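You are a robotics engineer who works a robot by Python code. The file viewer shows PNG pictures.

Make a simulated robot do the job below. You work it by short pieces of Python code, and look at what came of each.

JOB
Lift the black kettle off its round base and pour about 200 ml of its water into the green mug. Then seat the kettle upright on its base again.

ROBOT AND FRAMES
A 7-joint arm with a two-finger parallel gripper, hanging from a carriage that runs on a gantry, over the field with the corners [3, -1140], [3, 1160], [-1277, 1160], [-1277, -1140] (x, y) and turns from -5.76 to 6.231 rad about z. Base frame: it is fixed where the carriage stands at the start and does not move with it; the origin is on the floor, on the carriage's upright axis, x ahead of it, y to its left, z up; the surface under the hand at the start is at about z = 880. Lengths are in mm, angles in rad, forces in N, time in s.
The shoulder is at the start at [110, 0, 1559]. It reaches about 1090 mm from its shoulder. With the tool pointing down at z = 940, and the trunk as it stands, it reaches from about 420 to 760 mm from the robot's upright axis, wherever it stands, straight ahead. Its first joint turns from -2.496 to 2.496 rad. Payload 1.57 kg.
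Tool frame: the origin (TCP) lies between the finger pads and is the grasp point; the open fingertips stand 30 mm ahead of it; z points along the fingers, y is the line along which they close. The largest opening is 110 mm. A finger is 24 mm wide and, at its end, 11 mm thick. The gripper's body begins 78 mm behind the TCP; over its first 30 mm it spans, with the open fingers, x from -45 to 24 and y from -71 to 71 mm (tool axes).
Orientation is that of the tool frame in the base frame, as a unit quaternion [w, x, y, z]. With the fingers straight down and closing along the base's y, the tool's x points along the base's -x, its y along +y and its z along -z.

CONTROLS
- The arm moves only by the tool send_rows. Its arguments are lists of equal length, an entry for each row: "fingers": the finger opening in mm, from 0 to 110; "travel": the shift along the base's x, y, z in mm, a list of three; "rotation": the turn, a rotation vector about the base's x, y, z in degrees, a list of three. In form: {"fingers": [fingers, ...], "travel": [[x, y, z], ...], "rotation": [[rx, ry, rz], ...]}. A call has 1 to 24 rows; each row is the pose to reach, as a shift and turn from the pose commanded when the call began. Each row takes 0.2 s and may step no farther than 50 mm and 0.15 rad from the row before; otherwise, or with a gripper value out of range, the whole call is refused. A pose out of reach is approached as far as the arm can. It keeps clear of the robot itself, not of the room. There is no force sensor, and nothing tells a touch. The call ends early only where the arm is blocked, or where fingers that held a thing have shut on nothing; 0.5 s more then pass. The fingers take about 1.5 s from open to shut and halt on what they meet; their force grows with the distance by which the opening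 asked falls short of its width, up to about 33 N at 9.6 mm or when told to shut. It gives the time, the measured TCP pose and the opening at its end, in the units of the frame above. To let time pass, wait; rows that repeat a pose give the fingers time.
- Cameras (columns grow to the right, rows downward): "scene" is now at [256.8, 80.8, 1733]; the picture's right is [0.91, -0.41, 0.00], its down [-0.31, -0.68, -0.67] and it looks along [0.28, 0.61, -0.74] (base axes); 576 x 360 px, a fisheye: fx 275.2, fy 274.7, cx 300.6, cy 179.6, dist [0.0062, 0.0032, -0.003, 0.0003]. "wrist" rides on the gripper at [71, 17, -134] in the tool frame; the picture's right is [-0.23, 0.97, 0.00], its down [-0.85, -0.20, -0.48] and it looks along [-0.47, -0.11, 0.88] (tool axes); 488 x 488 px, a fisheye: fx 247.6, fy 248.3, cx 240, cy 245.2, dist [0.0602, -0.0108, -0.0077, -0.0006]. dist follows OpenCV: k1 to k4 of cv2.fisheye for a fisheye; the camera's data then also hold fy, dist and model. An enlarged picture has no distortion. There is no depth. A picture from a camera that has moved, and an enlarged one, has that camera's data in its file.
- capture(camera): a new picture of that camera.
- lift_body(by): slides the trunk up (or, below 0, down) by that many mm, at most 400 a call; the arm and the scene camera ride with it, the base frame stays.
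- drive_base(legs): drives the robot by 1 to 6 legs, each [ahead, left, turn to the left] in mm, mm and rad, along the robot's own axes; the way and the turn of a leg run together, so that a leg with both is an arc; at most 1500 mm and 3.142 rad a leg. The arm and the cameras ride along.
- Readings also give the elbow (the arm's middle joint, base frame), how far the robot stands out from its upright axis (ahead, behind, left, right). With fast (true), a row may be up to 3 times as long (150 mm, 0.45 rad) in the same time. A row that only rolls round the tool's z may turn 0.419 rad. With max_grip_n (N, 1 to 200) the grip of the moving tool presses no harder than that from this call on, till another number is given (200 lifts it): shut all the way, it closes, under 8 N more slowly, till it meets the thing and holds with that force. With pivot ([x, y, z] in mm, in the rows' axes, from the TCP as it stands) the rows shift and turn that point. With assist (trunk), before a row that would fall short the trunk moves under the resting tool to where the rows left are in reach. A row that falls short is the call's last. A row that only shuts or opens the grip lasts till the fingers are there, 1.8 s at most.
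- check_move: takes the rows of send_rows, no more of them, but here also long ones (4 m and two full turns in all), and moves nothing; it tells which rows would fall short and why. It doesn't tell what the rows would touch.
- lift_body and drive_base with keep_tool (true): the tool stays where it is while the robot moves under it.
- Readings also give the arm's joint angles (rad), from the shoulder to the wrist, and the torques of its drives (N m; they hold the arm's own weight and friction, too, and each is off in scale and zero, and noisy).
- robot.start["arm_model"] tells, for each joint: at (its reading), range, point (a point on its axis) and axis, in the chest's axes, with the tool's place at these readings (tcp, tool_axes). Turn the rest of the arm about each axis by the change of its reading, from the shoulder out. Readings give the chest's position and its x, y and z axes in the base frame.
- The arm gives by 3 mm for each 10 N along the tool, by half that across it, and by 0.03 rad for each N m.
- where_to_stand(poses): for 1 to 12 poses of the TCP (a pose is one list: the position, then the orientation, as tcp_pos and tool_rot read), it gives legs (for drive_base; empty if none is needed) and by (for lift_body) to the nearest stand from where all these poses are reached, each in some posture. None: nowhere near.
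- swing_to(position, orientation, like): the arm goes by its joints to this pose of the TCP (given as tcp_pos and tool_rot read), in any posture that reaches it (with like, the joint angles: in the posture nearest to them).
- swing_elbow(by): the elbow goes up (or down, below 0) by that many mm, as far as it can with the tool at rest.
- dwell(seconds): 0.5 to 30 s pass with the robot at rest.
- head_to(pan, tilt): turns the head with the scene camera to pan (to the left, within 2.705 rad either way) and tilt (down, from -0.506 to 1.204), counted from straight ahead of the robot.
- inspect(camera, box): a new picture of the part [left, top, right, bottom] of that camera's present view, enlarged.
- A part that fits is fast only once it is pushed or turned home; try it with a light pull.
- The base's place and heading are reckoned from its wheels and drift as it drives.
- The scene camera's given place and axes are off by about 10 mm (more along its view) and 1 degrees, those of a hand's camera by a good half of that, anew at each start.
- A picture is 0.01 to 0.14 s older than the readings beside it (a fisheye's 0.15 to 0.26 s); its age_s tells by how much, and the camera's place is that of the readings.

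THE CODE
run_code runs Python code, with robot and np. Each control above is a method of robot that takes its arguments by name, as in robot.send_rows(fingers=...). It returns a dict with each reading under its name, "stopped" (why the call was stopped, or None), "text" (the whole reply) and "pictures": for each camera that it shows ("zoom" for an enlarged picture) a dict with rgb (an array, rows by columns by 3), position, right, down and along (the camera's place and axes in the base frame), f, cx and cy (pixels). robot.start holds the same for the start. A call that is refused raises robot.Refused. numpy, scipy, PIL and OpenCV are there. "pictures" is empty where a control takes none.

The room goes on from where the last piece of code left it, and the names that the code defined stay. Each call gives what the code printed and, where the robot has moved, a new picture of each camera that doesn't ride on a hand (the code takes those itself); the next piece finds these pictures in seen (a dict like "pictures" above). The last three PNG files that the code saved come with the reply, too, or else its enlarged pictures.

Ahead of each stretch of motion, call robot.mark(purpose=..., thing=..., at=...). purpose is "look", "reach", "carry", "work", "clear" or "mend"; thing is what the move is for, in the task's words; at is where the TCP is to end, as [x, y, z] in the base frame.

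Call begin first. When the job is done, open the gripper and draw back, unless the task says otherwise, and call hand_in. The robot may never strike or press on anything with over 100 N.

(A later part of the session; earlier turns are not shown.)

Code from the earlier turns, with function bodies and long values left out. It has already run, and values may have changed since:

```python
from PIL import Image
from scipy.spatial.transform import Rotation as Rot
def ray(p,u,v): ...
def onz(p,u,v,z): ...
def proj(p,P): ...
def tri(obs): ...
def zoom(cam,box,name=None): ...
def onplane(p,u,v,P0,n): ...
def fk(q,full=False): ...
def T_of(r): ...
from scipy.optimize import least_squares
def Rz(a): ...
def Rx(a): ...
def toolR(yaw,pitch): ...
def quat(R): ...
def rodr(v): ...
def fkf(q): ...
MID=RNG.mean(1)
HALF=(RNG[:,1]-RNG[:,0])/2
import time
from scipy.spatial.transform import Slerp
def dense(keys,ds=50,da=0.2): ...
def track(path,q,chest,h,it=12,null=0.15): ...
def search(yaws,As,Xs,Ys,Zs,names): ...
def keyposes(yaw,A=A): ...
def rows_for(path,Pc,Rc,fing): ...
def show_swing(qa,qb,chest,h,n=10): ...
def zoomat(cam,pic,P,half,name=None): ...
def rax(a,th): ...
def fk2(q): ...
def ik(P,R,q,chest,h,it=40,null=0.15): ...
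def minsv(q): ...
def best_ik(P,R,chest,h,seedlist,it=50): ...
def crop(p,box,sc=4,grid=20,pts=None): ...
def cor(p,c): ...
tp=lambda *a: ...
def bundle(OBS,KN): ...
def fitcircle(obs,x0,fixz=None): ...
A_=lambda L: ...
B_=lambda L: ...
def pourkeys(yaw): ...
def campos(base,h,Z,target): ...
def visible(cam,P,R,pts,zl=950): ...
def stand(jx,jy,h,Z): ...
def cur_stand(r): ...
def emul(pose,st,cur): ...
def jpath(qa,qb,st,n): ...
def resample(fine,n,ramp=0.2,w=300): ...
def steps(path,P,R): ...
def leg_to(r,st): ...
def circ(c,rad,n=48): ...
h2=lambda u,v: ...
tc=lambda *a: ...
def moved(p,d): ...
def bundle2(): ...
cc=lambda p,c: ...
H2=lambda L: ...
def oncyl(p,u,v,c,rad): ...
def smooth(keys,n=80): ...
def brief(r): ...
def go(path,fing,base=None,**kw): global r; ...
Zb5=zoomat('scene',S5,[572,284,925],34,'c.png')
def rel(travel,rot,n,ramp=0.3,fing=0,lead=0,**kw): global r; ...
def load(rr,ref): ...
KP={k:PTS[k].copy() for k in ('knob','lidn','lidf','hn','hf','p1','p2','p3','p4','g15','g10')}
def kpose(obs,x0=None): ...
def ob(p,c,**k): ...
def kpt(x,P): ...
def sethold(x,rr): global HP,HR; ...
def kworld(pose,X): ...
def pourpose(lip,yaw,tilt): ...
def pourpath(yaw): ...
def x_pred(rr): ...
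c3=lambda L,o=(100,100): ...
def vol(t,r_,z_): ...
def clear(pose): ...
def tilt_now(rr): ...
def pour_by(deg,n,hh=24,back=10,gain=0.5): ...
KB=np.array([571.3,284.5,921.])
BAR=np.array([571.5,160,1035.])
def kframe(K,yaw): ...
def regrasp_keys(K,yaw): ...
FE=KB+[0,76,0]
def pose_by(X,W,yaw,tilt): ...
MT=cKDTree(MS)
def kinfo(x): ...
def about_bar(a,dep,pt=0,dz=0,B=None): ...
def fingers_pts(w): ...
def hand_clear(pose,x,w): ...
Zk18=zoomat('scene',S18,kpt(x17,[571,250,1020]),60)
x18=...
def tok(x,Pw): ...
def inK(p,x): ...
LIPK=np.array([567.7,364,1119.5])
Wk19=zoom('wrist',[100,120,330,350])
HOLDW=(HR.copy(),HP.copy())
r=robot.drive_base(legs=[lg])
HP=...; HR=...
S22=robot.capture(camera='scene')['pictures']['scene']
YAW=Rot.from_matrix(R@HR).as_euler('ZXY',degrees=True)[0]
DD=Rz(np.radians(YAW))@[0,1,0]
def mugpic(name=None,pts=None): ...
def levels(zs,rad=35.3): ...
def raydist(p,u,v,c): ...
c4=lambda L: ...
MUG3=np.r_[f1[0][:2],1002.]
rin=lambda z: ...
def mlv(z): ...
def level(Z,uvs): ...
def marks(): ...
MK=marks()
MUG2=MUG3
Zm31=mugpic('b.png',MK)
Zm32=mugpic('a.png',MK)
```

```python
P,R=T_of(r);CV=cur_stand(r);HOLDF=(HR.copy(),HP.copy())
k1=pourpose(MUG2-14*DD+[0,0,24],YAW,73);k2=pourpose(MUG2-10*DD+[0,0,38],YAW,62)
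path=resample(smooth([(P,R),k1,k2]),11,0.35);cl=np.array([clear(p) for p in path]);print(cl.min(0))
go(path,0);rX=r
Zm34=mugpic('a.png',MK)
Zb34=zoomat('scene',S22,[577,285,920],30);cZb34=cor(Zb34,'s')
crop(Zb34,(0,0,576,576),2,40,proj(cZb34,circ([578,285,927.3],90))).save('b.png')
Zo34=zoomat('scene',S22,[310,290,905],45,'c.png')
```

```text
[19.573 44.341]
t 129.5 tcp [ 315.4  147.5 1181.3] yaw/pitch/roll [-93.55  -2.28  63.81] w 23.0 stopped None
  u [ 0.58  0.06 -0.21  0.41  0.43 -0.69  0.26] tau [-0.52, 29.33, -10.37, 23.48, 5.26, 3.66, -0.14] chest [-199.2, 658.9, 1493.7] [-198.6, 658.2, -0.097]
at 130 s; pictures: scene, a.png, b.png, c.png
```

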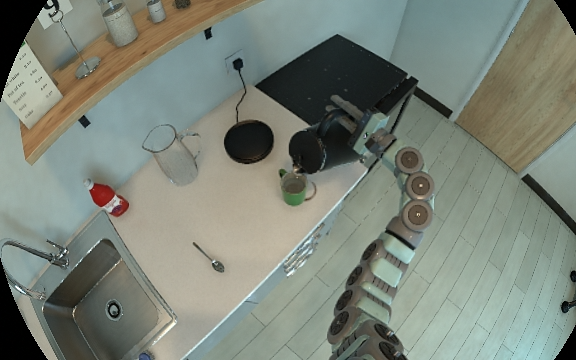

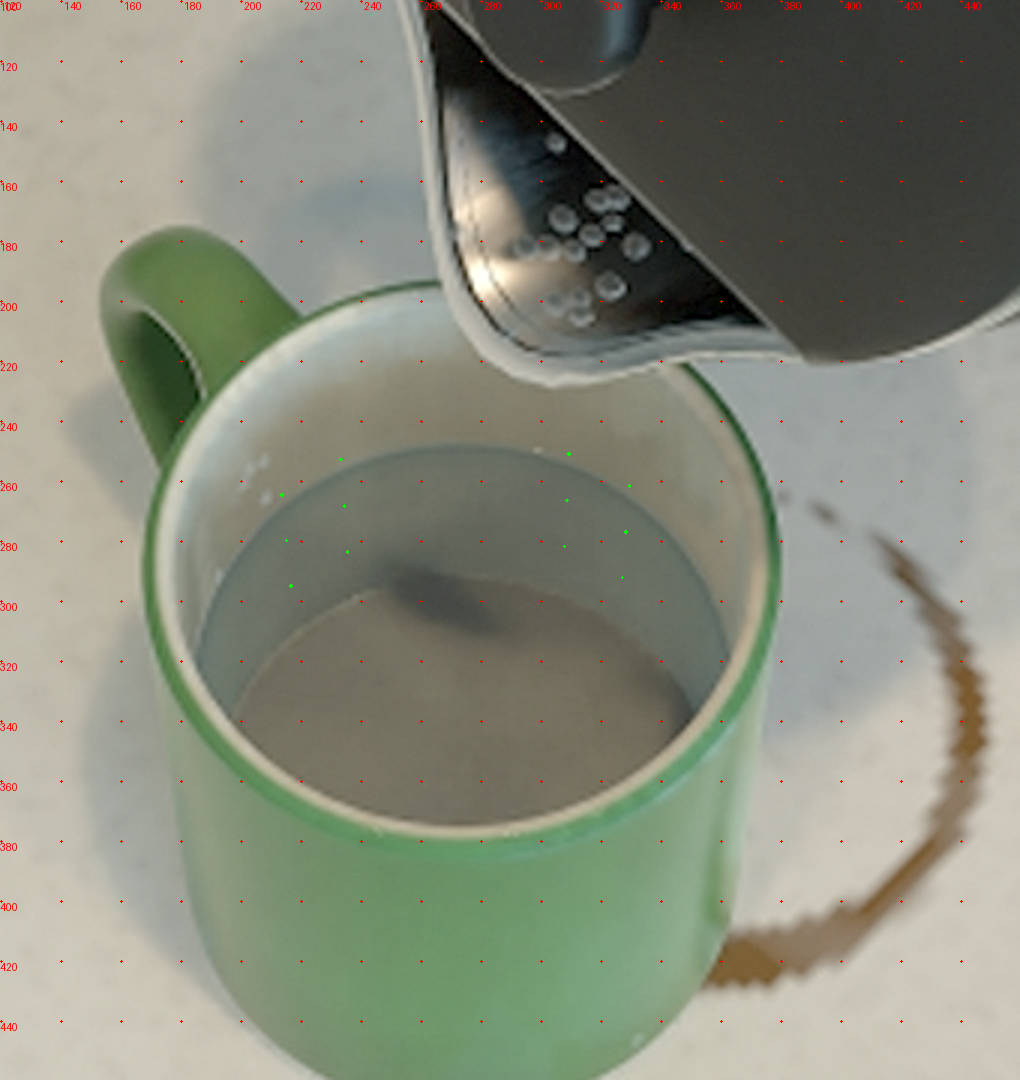

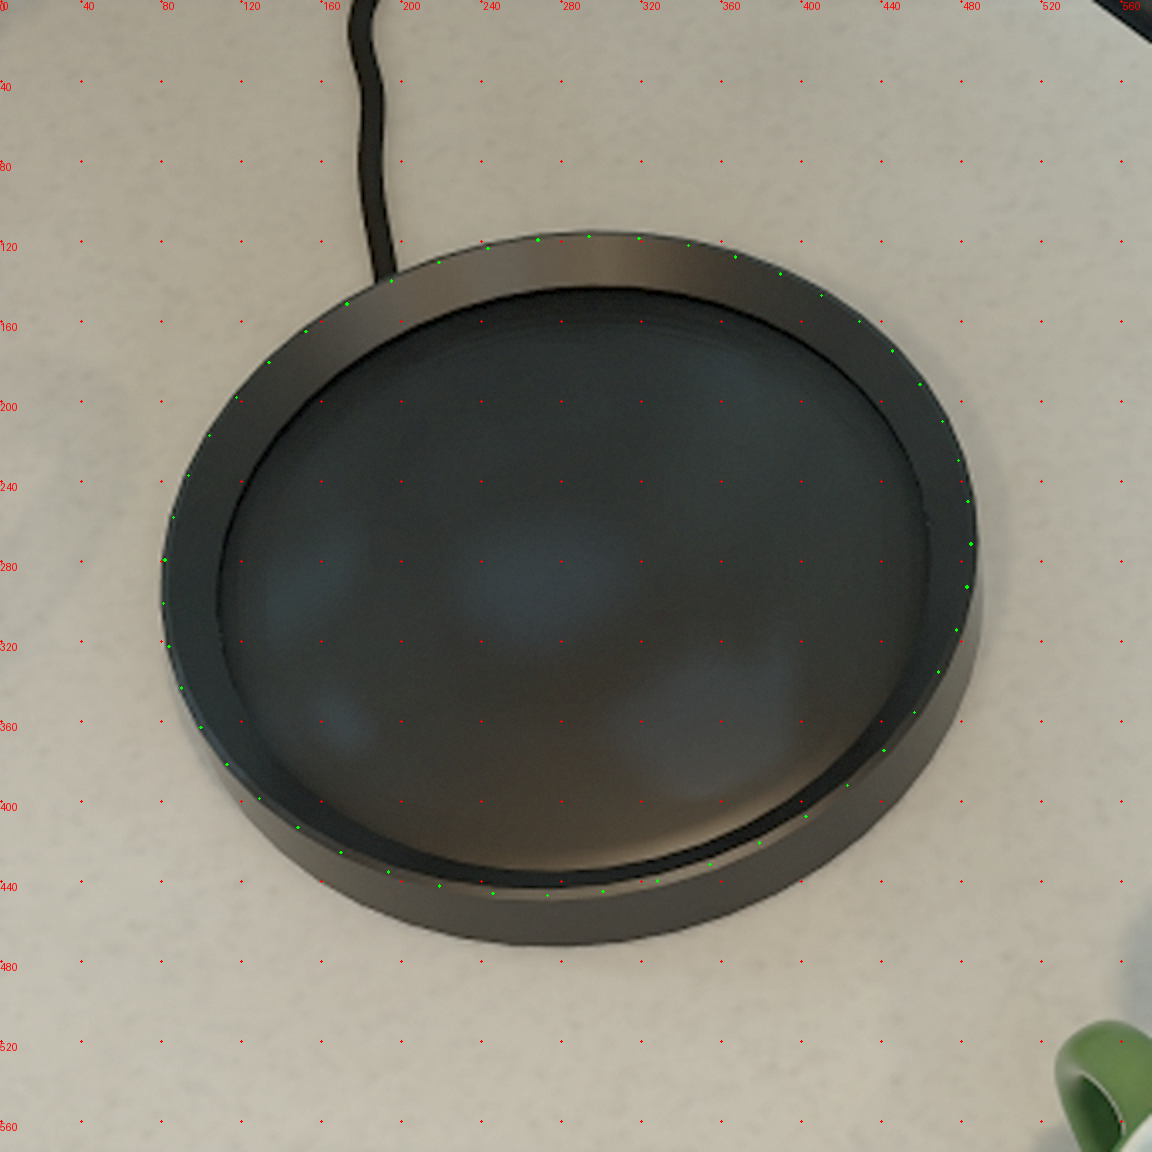

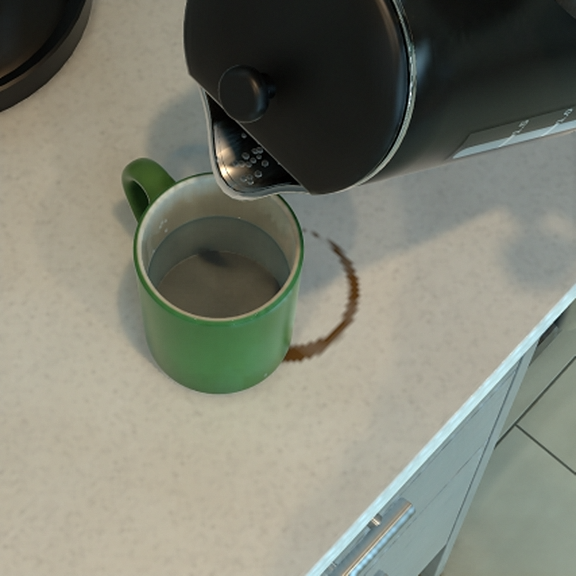

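```python
WL=[(198,655),(215,592),(255,530),(300,490),(360,459),(460,443),(540,453),(600,477),(660,522),(705,585),(728,650)]
level(Zm34,WL);print(fitcircle([(cor(Zm34,'s'),c4(WL))],[314,326,966,35],966))
BASE=np.array([577.8,284.8,921.])
P,R=T_of(r);CV=cur_stand(r);qX=np.array(r['joint angles'])
HR,HP=HOLDF
seat=pose_by(KB,BASE,0,0);print(seat[0])
for up in (150,190):
    hov=(seat[0]+[0,10,up],Rx(np.radians(9))@seat[1])
    sl=Slerp([0,1],Rot.from_matrix([R,hov[1]]))
    keys=[(P,R),(P+[45,-22,32],sl(0.3).as_matrix()),(np.array([470,135,1222.]),sl(0.72).as_matrix()),hov]
    path=resample(smooth(keys),24,0.3)
    for HR,HP in (HOLDW,HOLDF): print(np.array([clear(p) for p in path]).T.round())
    print(robot.check_move(**rows_for(path,P,R,0))['text'])
    q2,e2,p2=track(path,qX,*CV,it=15,null=0.03);print(((q2[-1]-MID)/HALF).round(2),e2.max(),minsv(q2[-1]))
    for dxy,dzz in (((0,0),-(up-45)),((60,-200),0),((60,-200),-60)):
        st=(CV[0]+[*dxy,dzz],CV[1])
        q3,e3,p3=track(dense([emul(hov,CV,st),seat],20),q2[-1],*st,it=15,null=0.03)
        print(dxy,dzz,((q3[-1]-MID)/HALF).round(2),round(e3.max(),1),round(minsv(q3[-1]),2),'mug',MT.query(p3[-1])[0].min().round(),'minz',p3[-1][:,2].min().round())
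```

```text
[960.5 964.4 966.  966.6 966.9 966.4 966.4 966.3 965.8 964.6 963.5] ml 189
(array([314.8, 325. , 966. ,  34.7]), np.float64(0.13))
[ 593.905  160.755 1035.433]
[[  5.   3.   9.  20.  32.  48.  64.  72.  73.  74.  73.  73.  66.  66.
   75.  87.  98. 108. 117. 124. 131. 136. 139. 140.]
 [ 51.  52.  54.  56.  60.  65.  71.  77.  82.  88.  96. 105. 114. 125.
  136. 145. 151. 154. 155. 156. 156. 157. 157. 157.]]
[[ 32.  36.  42.  49.  55.  61.  66.  67.  64.  60.  56.  58.  67.  80.
   96. 112. 123. 131. 138. 144. 150. 154. 157. 157.]
 [ 46.  48.  51.  56.  62.  70.  79.  88.  97. 107. 118. 129. 142. 155.
  169. 181. 188. 188. 185. 181. 178. 176. 175. 175.]]
every row is in reach
[ 0.39  0.48 -0.15 -0.25  0.58 -0.44  0.47] 5.63179528293665e-08 0.08971983620804322
(0, 0) -105 [ 0.37  0.6  -0.08 -0.52  0.66 -0.49  0.29] 29.5 0.05 mug 123.0 minz 1046.0
(60, -200) 0 [ 0.4  -0.01 -0.32  0.17  0.46 -0.44  0.44] 0.0 0.19 mug 104.0 minz 1036.0
(60, -200) -60 [ 0.39 -0.04 -0.36  0.33  0.38 -0.47  0.53] 0.0 0.23 mug 83.0 minz 1028.0
[[  5.   3.   9.  19.  32.  47.  63.  71.  73.  74.  73.  72.  66.  65.
   74.  88. 105. 121. 134. 146. 155. 162. 166. 167.]
 [ 51.  52.  54.  56.  60.  65.  71.  77.  82.  88.  95. 103. 112. 123.
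  134. 147. 159. 170. 178. 185. 190. 194. 196. 197.]]
[[ 32.  36.  42.  48.  55.  61.  66.  67.  64.  60.  56.  57.  65.  77.
   94. 112. 131. 145. 157. 168. 176. 182. 186. 188.]
 [ 46.  48.  51.  56.  62.  69.  78.  88.  96. 106. 116. 127. 140. 153.
  167. 182. 197. 206. 209. 211. 212. 214. 214. 215.]]
every row is in reach
[ 0.41  0.45 -0.22 -0.13  0.52 -0.43  0.55] 3.261588988527946e-11 0.12284240992686929
(0, 0) -145 [ 0.35  0.53 -0.04 -0.34  0.63 -0.47  0.38] 0.0 0.05 mug 109.0 minz 1036.0
(60, -200) 0 [ 0.4  -0.01 -0.32  0.17  0.46 -0.44  0.44] 0.0 0.19 mug 104.0 minz 1036.0
(60, -200) -60 [ 0.38 -0.04 -0.34  0.33  0.39 -0.46  0.54] 0.0 0.23 mug 84.0 minz 1027.0
at 130 s; pictures: scene
```

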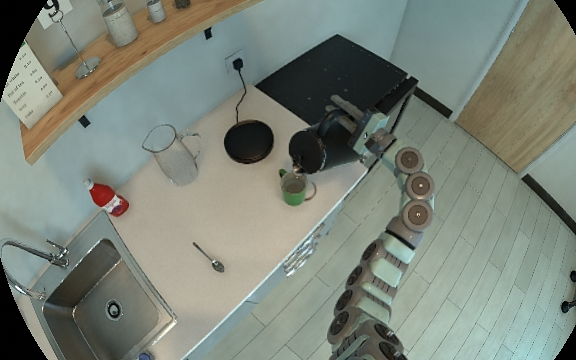

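```python
RD=np.array([60,-35,0.])
hov=(seat[0]+[0,10,180]-RD,Rx(np.radians(9))@seat[1])
sl=Slerp([0,1],Rot.from_matrix([R,hov[1]]))
keys=[(P,R),(P+[42,-14,36],sl(0.3).as_matrix()),(np.array([450,155,1226.]),sl(0.72).as_matrix()),hov]
path=resample(smooth(keys),22,0.3)
HR,HP=HOLDW;cw=np.array([clear(p) for p in path[5:]]).min(0)
HR,HP=HOLDF;cf=np.array([clear(p) for p in path]).min(0);print(cw,cf)
robot.mark(purpose='carry',thing='black kettle',at=[float(x) for x in seat[0]])
if min(cw.min(),cf.min())>25 and go(path,0):
    c,h=cur_stand(r);lg=leg_to(r,(c+RD,h));lg[2]=0.0
    r=robot.drive_base(legs=[lg]);brief(r)
    c,h=cur_stand(r);by=seat[0][2]+75-r['tcp_pos'][2]
    q3,e3,p3=track(dense([(T_of(r)[0]+[0,0,by],T_of(r)[1]),seat],20),np.array(r['joint angles']),c+[0,0,by],h,it=15,null=0.03)
    mc=min(MT.query(p)[0].min() for p in p3);print(by,e3.max(),minsv(q3[-1]),mc)
    if mc>80 and r['gripper_width']<33:
        r=robot.lift_body(by=float(by));brief(r)
rY=r
HR,HP=HOLDW
S35=robot.capture(camera='scene')['pictures']['scene'];Wk35=zoom('wrist',[100,120,330,350],'b.png')
Zk35=zoomat('scene',S35,[577,270,1030],54)
crop(Zk35,(0,0,576,576),2,40,proj(cor(Zk35,'s'),np.r_[kworld(T_of(r),[LIPK]+list(KP.values())),circ([577.8,284.8,927.3],91)])).save('a.png')
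```

```text
[55.389 70.098] [31.763 46.28 ]
t 134.6 tcp [ 532.8  203.6 1216.8] yaw/pitch/roll [-89.5    0.12  -7.95] w 26.6 stopped None
  u [ 0.53  0.22 -0.53  0.12  0.34 -0.51  0.63] tau [-0.4, 27.63, -15.2, 23.22, 5.05, 1.44, 0.89] chest [-199.3, 658.7, 1493.7] [-198.6, 658.2, -0.097]
t 136.1 tcp [ 591.8  168.2 1217.9] yaw/pitch/roll [-89.26   0.13  -7.86] w 27.7 stopped None
  u [ 0.53  0.23 -0.54  0.12  0.34 -0.51  0.63] tau [-1.1, 27.62, -15.18, 20.52, 5.05, 1.93, 0.87] chest [-142.7, 624.6, 1493.3] [-139.7, 625.2, -0.1]
-107.46719566193906 8.21480824990427e-12 0.1416799457479227 92.33991222237015
t 137.9 tcp [ 591.2  169.3 1112.1] yaw/pitch/roll [-89.5    0.11  -7.78] w 27.8 stopped None
  u [ 0.54  0.22 -0.54  0.13  0.34 -0.51  0.63] tau [-1.27, 28.07, -15.22, 21.77, 5.25, 1.96, 0.91] chest [-141.1, 624.1, 1384.6] [-139.5, 625.1, -0.1]
at 138 s; pictures: scene, b.png, a.png
```

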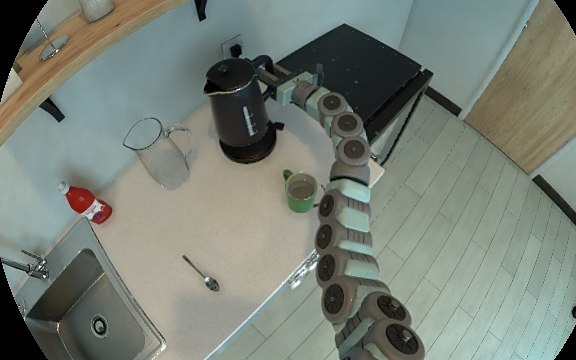

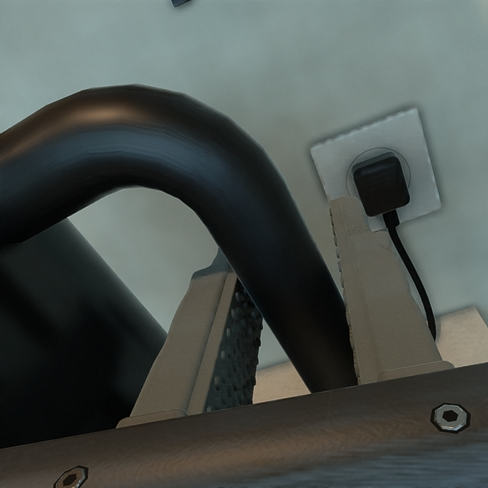

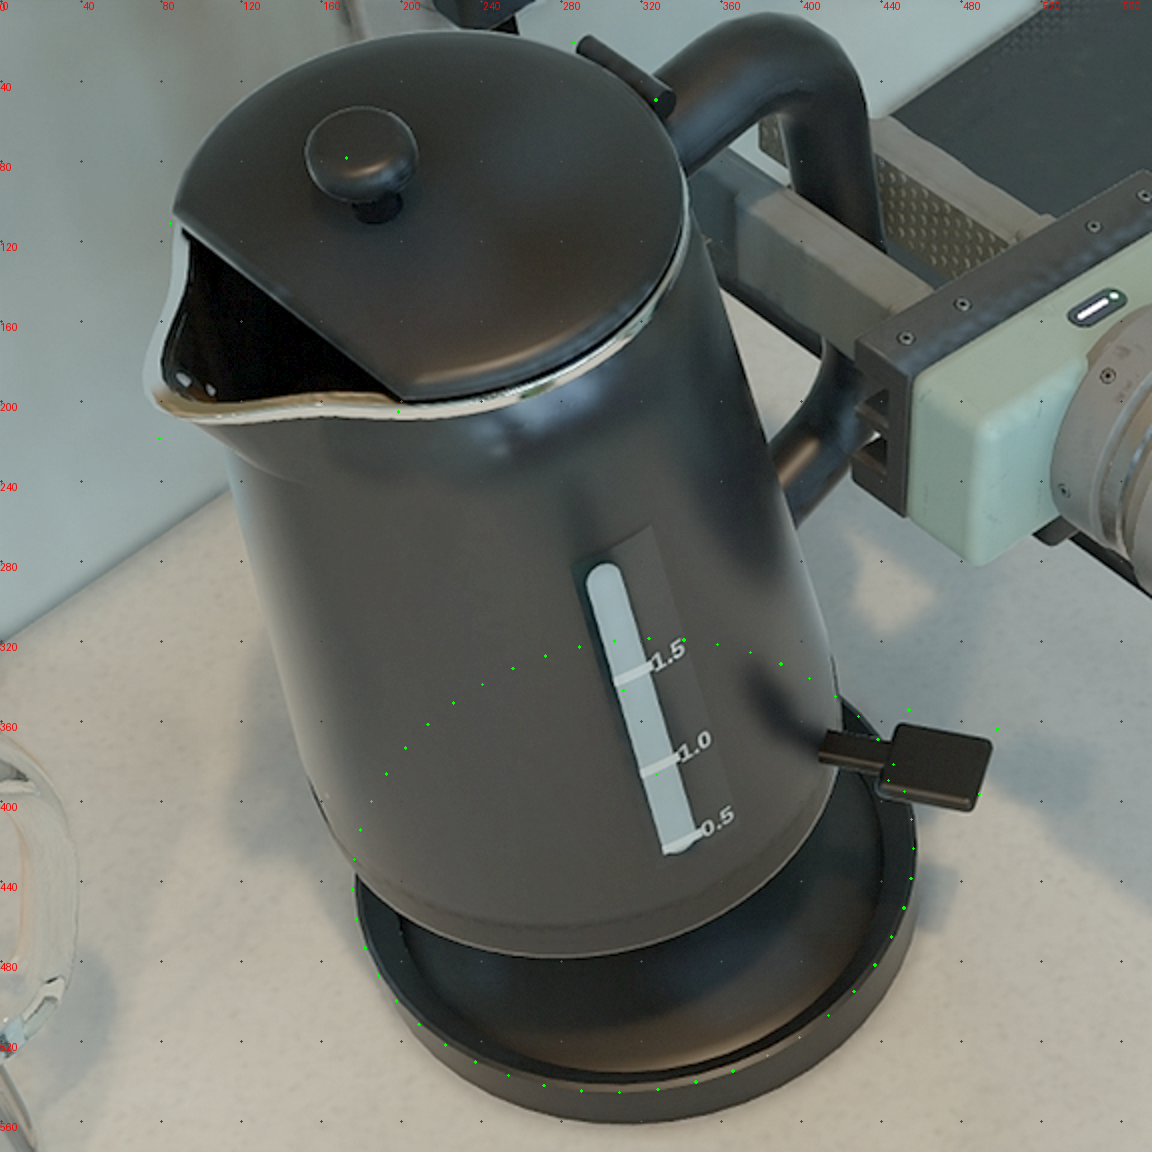

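```python
def kpose2(obs,rr,x0):
    P,R=T_of(rr)
    def f(x):
        e=np.concatenate([(proj(p,kpt(x,KP[n]))[0]-[u,v]) for p,n,u,v in obs])
        return np.r_[e,((kpt(x,BAR)-P)@R-[-1.5,0,-15])/[2.5,1,1.5]]
    so=least_squares(f,x0,x_scale=[1,1,1,.005,.005,.005],loss='soft_l1');print('rms',np.std(so.fun).round(2),'bar in tool',((kpt(so.x,BAR)-P)@R).round(1));kinfo(so.x);return so.x
o35=ob(Zk35,'s',knob=h2(360,140),lidn=h2(410,400),lidf=h2(174,213),hn=h2(667,103),hf=h2(584,42),p1=h2(879,793),p2=h2(898,724),p3=h2(991,741),p4=h2(973,806),g15=h2(614,682),g10=h2(641,773))
x35=kpose2(o35,rY,x_pred(rY))
cZ35=cor(Zk35,'s')
rim35=H2([(355,890),(368,965),(405,1018),(480,1068),(560,1090),(650,1094),(740,1070),(820,1025),(885,955),(916,865),(908,790),(860,715)])
fb=fitcircle([(cZ35,rim35)],[577,285,927,91],927.3);print(fb)
# foot outline in kettle coordinates, here and when it stood on the counter
for Zx,xx_,L in ((Zk35,x35,[(345,858),(400,912),(480,948),(570,958),(660,943),(740,905),(800,845),(833,780)]),(Zk18,x18,[(205,890),(260,965),(330,1008),(440,1027),(540,1010),(610,960),(668,880)])):
    print('foot',fitcircle([(inK(Zx,xx_),H2(L))],[571,284,921,76],921))
```

```text
rms 1.8 bar in tool [ -3.6  -2.5 -15.6]
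bottom centre [576.2 293.7 991.8] front [575.6 369.7 989.9] back [576.8 217.8 993.7] bar [ 575.6  172.1 1108.8] yaw,pitch,roll [ 0.44 -1.43 -0.85]
(array([577.5, 284.8, 927. ,  91.8]), np.float64(0.5))
foot (array([573.8, 283. , 921. ,  78.8]), np.float64(0.28))
foot (array([574.4, 284.6, 921. ,  79.7]), np.float64(0.49))
at 138 s; pictures: none, as the robot has not moved
```

```python
BASE=np.array([577.1,284.7,921.])
d=BASE+[0,-1,11]-kpt(x35,KB);print(d)
sethold(x35,rY)
rel(d,[0,0,0],10,0.35);rZ=r
Zk36=zoomat('scene',S35,[577,270,1010],54)
crop(Zk36,(0,0,576,576),2,40,proj(cor(Zk36,'s'),np.r_[kworld(T_of(r),list(KP.values()))])).save('a.png')
Zb36=zoomat('scene',S35,[577,285,925],32);crop(Zb36,(0,150,576,576),2,40).save('b.png')
kinfo(x_pred(r))
```

```text
[  0.925 -10.043 -59.771]
t 140.3 tcp [ 591.9  157.5 1051.5] yaw/pitch/roll [-89.42   0.12  -7.86] w 28.0 stopped None
  u [ 0.54  0.28 -0.47 -0.04  0.43 -0.47  0.54] tau [-1.05, 28.86, -13.92, 22.4, 4.94, -1.03, 0.92] chest [-141.1, 624.1, 1384.6] [-139.5, 625.1, -0.1]
bottom centre [576.7 282.1 931.3] front [576.  358.1 929.6] back [577.4 206.1 933.1] bar [ 576.3  160.3 1048.2] yaw,pitch,roll [ 0.52 -1.35 -0.85]
at 140 s; pictures: scene, a.png, b.png
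```

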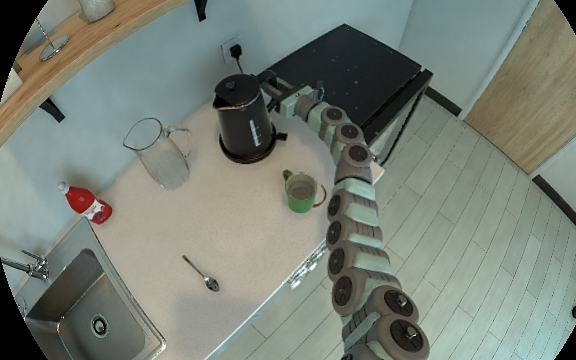

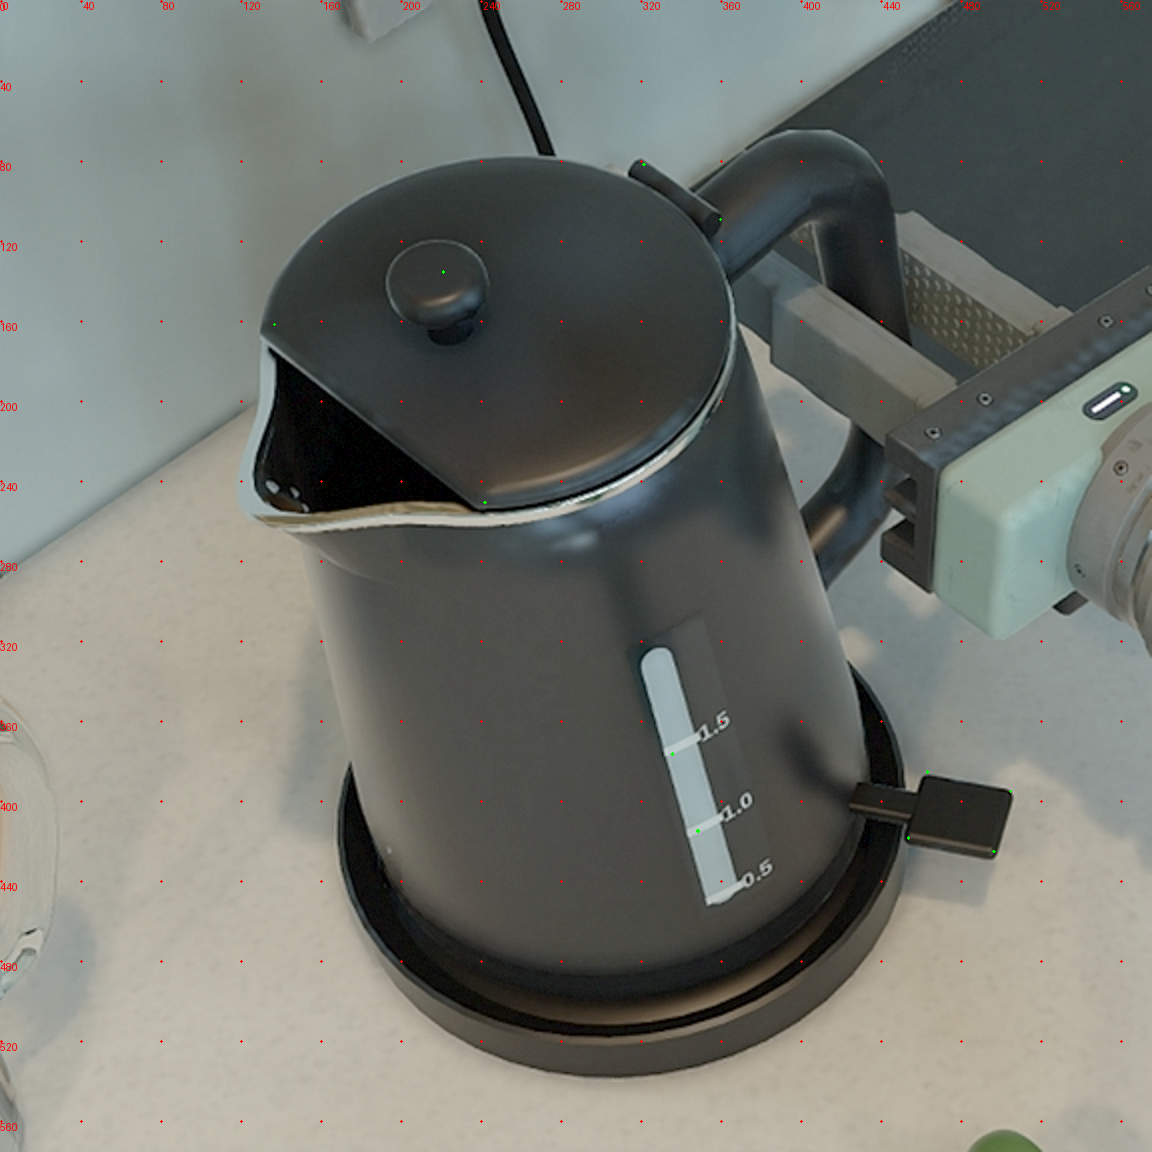

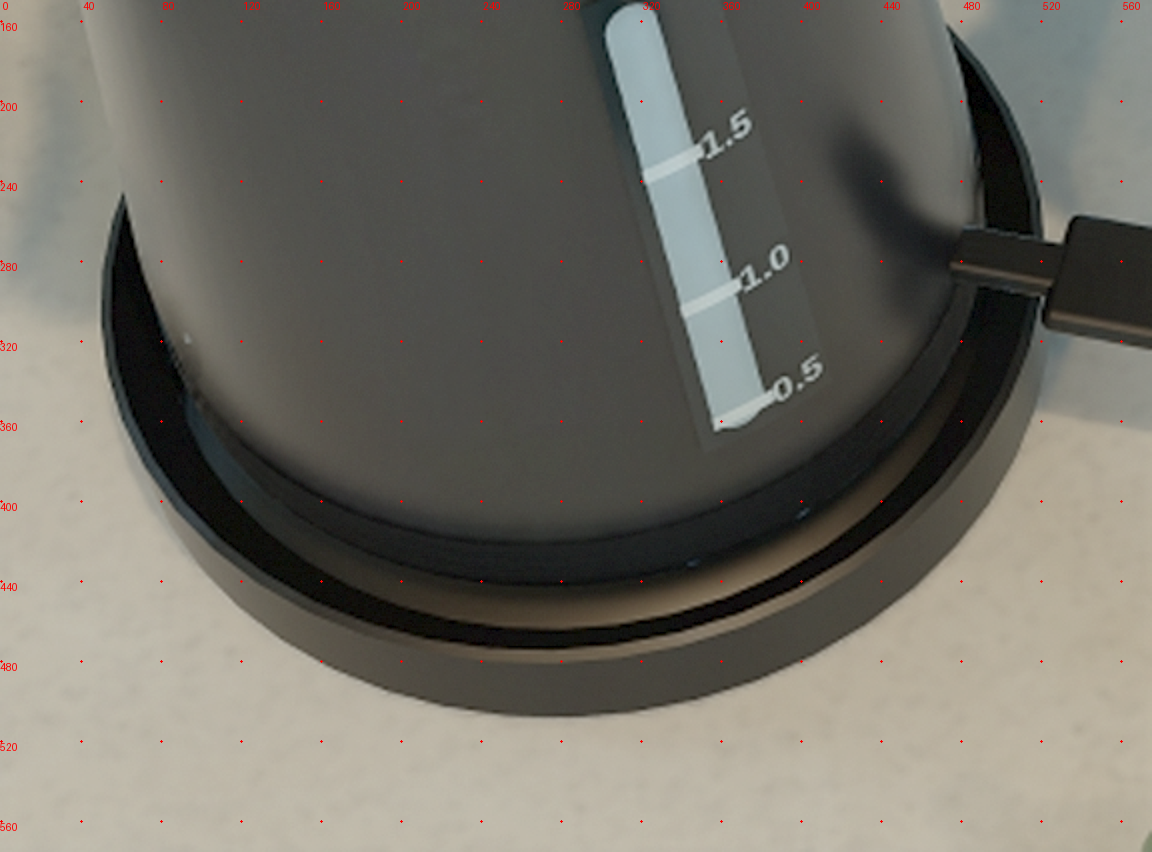

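```python
x36=kpose2(ob(Zk36,'s',knob=h2(437,271),lidn=h2(484,510),lidf=h2(261,332),hn=h2(715,221),hf=h2(636,166),p1=h2(906,841),p2=h2(922,776),p3=h2(1011,791),p4=h2(996,854),g15=h2(664,752),g10=h2(687,834)),rZ,x_pred(rZ))
sethold(x36,rZ);P,R=T_of(r);bar=kpt(x36,BAR);fe=kpt(x36,FE)
d1=BASE+[0,75,0]-fe
d2=BASE+(BAR-KB)+[0,-.5,0]-bar
print(d1,d2)
a=[0.12,0.35,0.62,0.85,1.0];b=[0.15,0.38,0.62,0.85,1.0]
tr=[d1*k for k in a]+[d1+(d2-d1)*k for k in b];ro=[[0,0,0]]*5+[[-11.2*k,0,0] for k in b]
rw=dict(fingers=[0]*10,travel=[list(map(float,t)) for t in tr],rotation=ro)
if robot.check_move(**rw)['text'].startswith('every') and np.abs(d1[:2]).max()<6:
    r=robot.send_rows(**rw);brief(r);rAA=r
Zk37=zoomat('scene',S35,[577,270,1010],54);crop(Zk37,(0,0,576,576),2,40).save('a.png')
Zb37=zoomat('scene',S35,[577,285,925],32);crop(Zb37,(0,150,576,576),2,40).save('b.png')
```

```text
rms 1.91 bar in tool [ -3.   -4.9 -15.3]
bottom centre [575.8 284.3 932.2] front [574.6 360.3 930.4] back [577.  208.4 934.1] bar [ 576.5  162.6 1049.2] yaw,pitch,roll [ 0.91 -1.38 -0.72]
[ 2.507 -0.598 -9.402] [  0.795  -2.906 -14.188]
t 142.6 tcp [ 595.7  156.1 1042.7] yaw/pitch/roll [-89.35  -0.17   1.78] w 22.6 stopped None
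  u [ 0.51  0.29 -0.4  -0.06  0.45 -0.47  0.47] tau [0.42, 8.17, 1.57, -5.05, 0.21, 2.34, -0.24] chest [-140.1, 623.4, 1383.8] [-139.5, 625.2, -0.1]
at 143 s; pictures: scene, a.png, b.png
```

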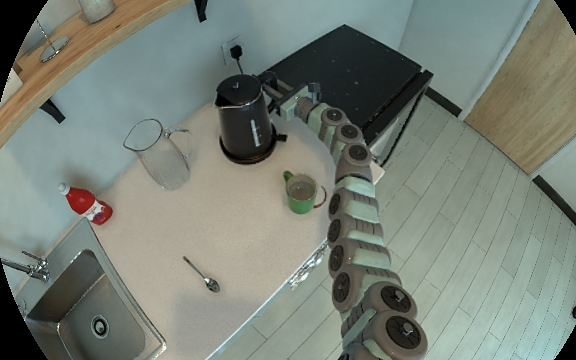

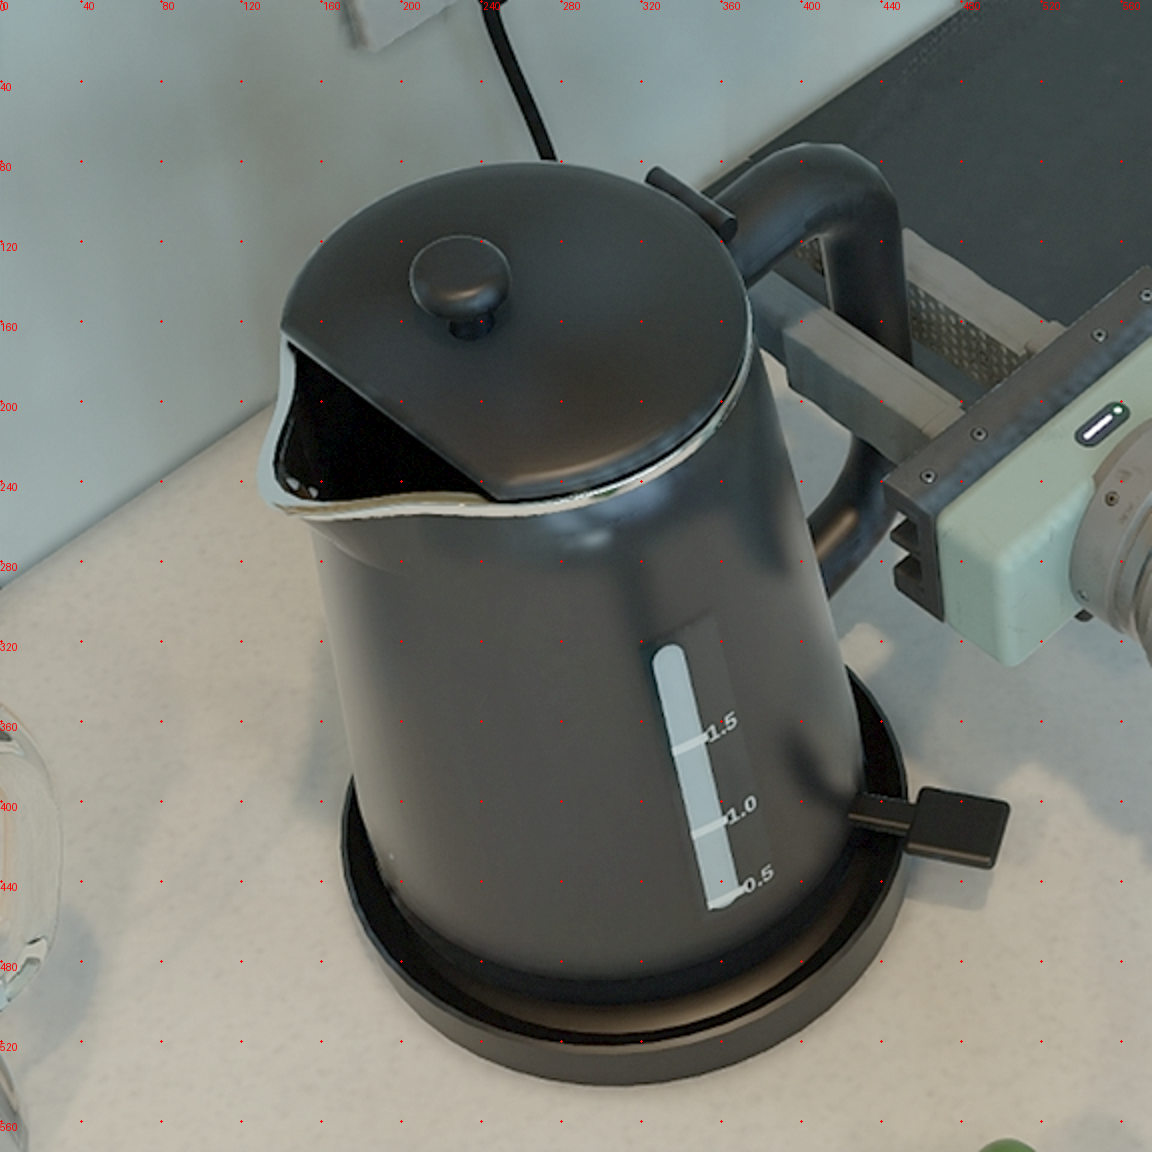

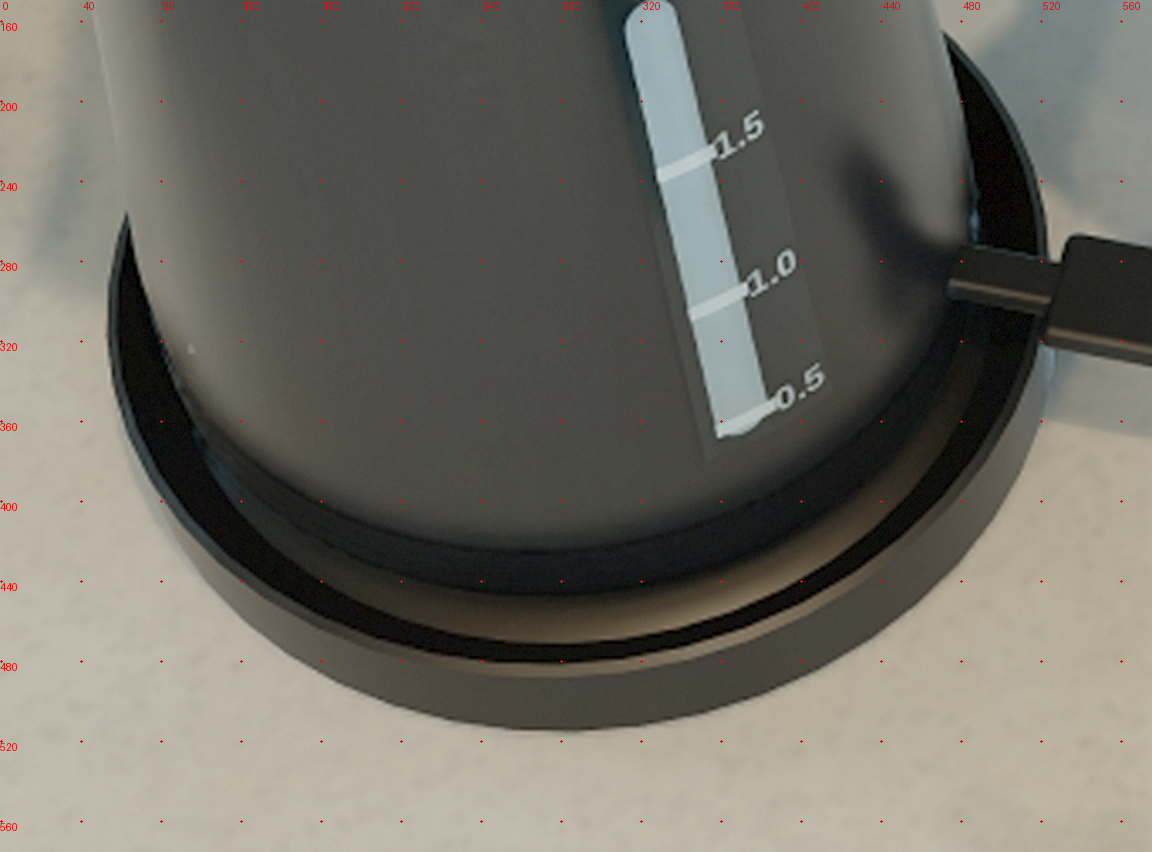

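```python
x37=kpose2(ob(Zk37,'s',knob=h2(460,266),lidn=h2(500,499),lidf=h2(281,326),hn=h2(730,229),hf=h2(651,174),p1=h2(903,850),p2=h2(922,789),p3=h2(1009,803),p4=h2(993,865),g15=h2(672,752),g10=h2(691,836)),rAA,x36)
hb=lambda L:[(u/2-.5,150+v/2-.5) for u,v in L]
print('base now',fitcircle([(cor(Zb37,'s'),hb([(118,250),(108,330),(125,425),(185,530),(290,617),(420,665),(560,678),(700,655),(830,600),(950,500),(1025,380),(1046,270),(1025,150),(975,62)]))],[577,285,927,91],927.3))
print('base before',fitcircle([(cor(Zb36,'s'),hb([(112,235),(102,320),(120,412),(180,517),(290,605),(420,651),(560,663),(700,640),(830,584),(945,487),(1021,368),(1042,260),(1022,140),(975,52)]))],[577,285,927,91],927.3))
def edge_r(Z,L,c,z=921): 
    X=np.array([onz(cor(Z,'s'),u,v,z) for u,v in L])[:,:2]-c;return list(zip(np.degrees(np.arctan2(X[:,1],X[:,0])).round(),np.linalg.norm(X,axis=1).round(1)))
print(np.array(edge_r(Zb37,hb([(245,503),(330,555),(430,587),(550,596),(690,573),(800,522),(890,450),(955,360)]),[577.5,284.8])).T)
print(np.array(edge_r(Zb5,[(u/2-.5,140+v/2-.5) for u,v in [(150,435),(200,520),(280,600),(380,655),(470,678)]],[571.7,285.2])).T)
print(np.array(edge_r(Zb37,hb([(250,535),(340,600),(440,634),(560,643),(700,622),(820,565),(920,470)]),[577.5,284.8])).T)
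```

```text
rms 1.62 bar in tool [ -2.8  -3.2 -15.2]
bottom centre [579.  285.  927.4] front [577.7 361.  928.4] back [580.4 209.  926.5] bar [ 580.5  159.1 1039.8] yaw,pitch,roll [ 1.01  0.72 -0.48]
base now (array([576.4, 285.6, 927. ,  90.9]), np.float64(0.34))
base before (array([577.1, 284.5, 927. ,  91.1]), np.float64(0.32))
[[  83.    98.   114.   133.   154.   173.  -168.  -149. ]
 [  78.4   75.2   72.7   70.7   70.2   70.5   72.1   75.1]]
[[ 146.   161.   178.  -167.  -154. ]
 [  78.7   78.6   79.2   79.4   78.8]]
[[  88.   104.   119.   135.   153.   171.  -168. ]
 [  82.    82.1   81.8   81.1   81.3   80.7   79.6]]
at 143 s; pictures: none, as the robot has not moved
```

```python
tr=[[-0.5,1,3],[-1.6,2.8,5],[-2.4,4.0,4],[-2.4,4.2,1.5],[-2.4,4.2,-1],[-2.4,4.2,-2]]
r=robot.send_rows(fingers=[0]*6,travel=tr,rotation=[[0,0,0]]*6);brief(r);rAB=r
Zk38=zoomat('scene',S35,[577,270,1010],54);crop(Zk38,(0,0,576,576),2,40).save('a.png')
Zb38=zoomat('scene',S35,[577,285,925],32);crop(Zb38,(0,150,576,576),2,40).save('b.png')
```

```text
t 143.9 tcp [ 593.   157.5 1042.2] yaw/pitch/roll [-89.27  -0.34   1.86] w 22.7 stopped None
  u [ 0.51  0.27 -0.4  -0.03  0.44 -0.47  0.48] tau [-2.69, -4.18, 1.2, -17.4, -0.88, -0.44, -0.16] chest [-141.0, 623.6, 1384.2] [-139.5, 625.1, -0.1]
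at 144 s; pictures: scene, a.png, b.png
```

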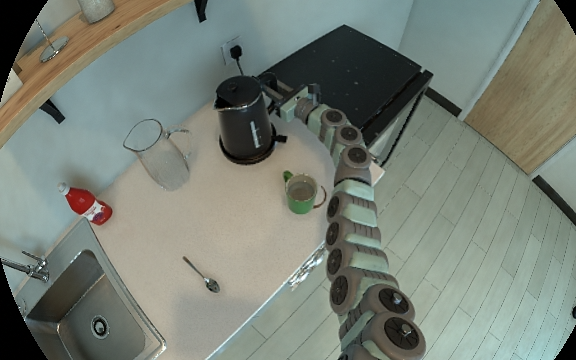

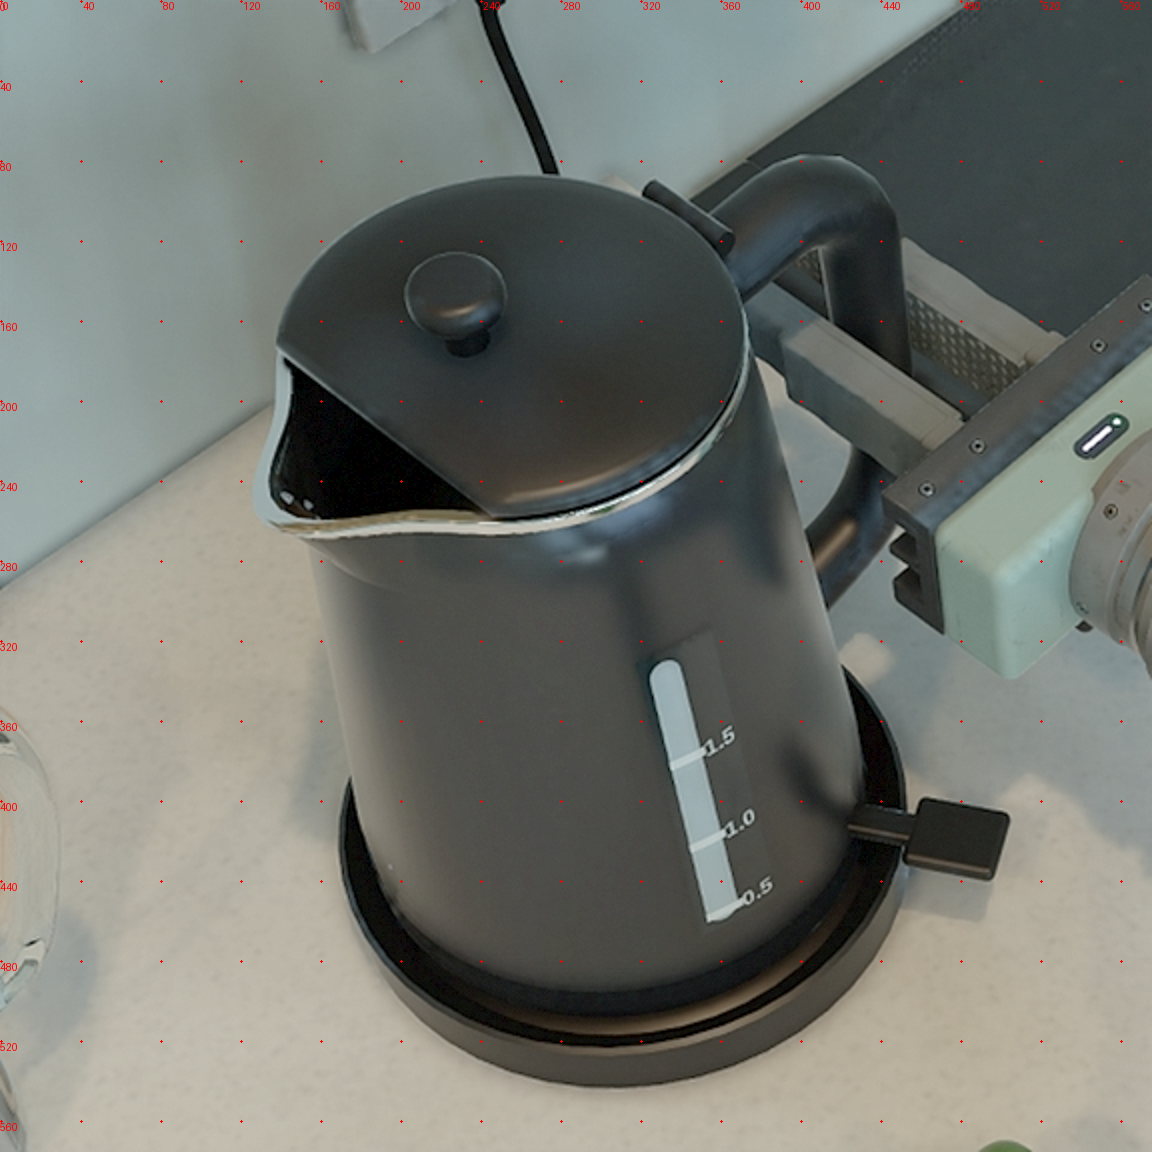

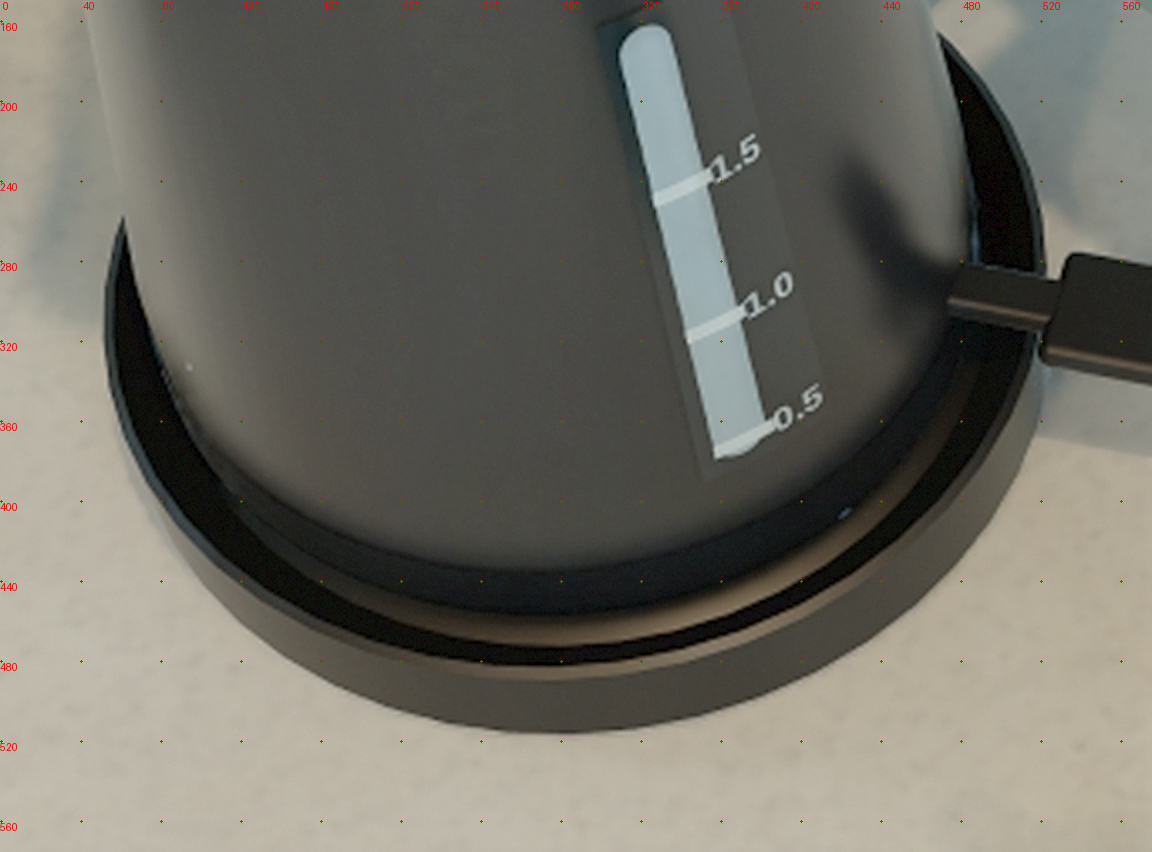

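```python
Wk38=zoom('wrist',[100,120,330,350])
im=Image.new('RGB',(1200,600));im.paste(crop(Wk19,(0,0,300,300),2,20),(0,0));im.paste(crop(Wk38,(0,0,300,300),2,20),(600,0));im.save('a.png')
x38=kpose2(ob(Zk38,'s',knob=h2(455,283),lidn=h2(496,518),lidf=h2(277,343),hn=h2(727,242),hf=h2(648,187),p1=h2(903,861),p2=h2(921,800),p3=h2(1008,814),p4=h2(993,876),g15=h2(670,767),g10=h2(689,849)),rAB,x37)
fb=fitcircle([(cor(Zb38,'s'),hb([(115,252),(105,332),(123,427),(183,532),(290,620),(420,668),(560,680),(700,657),(830,601),(948,502),(1022,382),(1044,272),(1022,152),(972,64)]))],[577,285,927,91],927.3);print(fb)
foot=hb([(235,505),(320,568),(430,604),(550,615),(690,592),(800,540),(885,470),(950,380)])
for z in (921,924,927): print(z,np.array(edge_r(Zb38,foot,fb[0][:2],z)).T)
Zz=zoomat('scene',S35,[577,285,925],32)
def bright(p,box,sc,g=0.42):
    im=Image.fromarray(p['rgb']).crop(box).resize(((box[2]-box[0])*sc,(box[3]-box[1])*sc),Image.BICUBIC)
    return Image.fromarray((255*np.clip(np.array(im)/90.,0,1)**0.6).astype(np.uint8))
im=Image.new('RGB',(1152,1400));im.paste(bright(Zb5,(0,190,576,540),2),(0,0));im.paste(bright(Zz,(0,190,576,540),2),(0,700));im.save('b.png')
```

```text
rms 1.67 bar in tool [ -1.6  -3.7 -15.1]
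bottom centre [576.8 286.  927.2] front [575.5 362.  927.6] back [578.  210.  926.8] bar [ 577.9  160.9 1040.6] yaw,pitch,roll [ 0.93  0.3  -0.56]
(array([576.9, 284.7, 927. ,  91. ]), np.float64(0.33))
921 [[  81.    98.   115.   133.   154.   173.  -170.  -151. ]
 [  78.9   76.9   74.3   73.1   72.6   72.5   73.2   75.3]]
924 [[  83.    99.   116.   134.   154.   172.  -171.  -153. ]
 [  79.4   78.    75.9   74.9   74.6   74.3   74.6   76.2]]
927 [[  84.   101.   117.   134.   154.   171.  -172.  -154. ]
 [  80.    79.1   77.5   76.8   76.5   76.1   76.1   77.1]]
at 144 s; pictures: a.png, b.png
```

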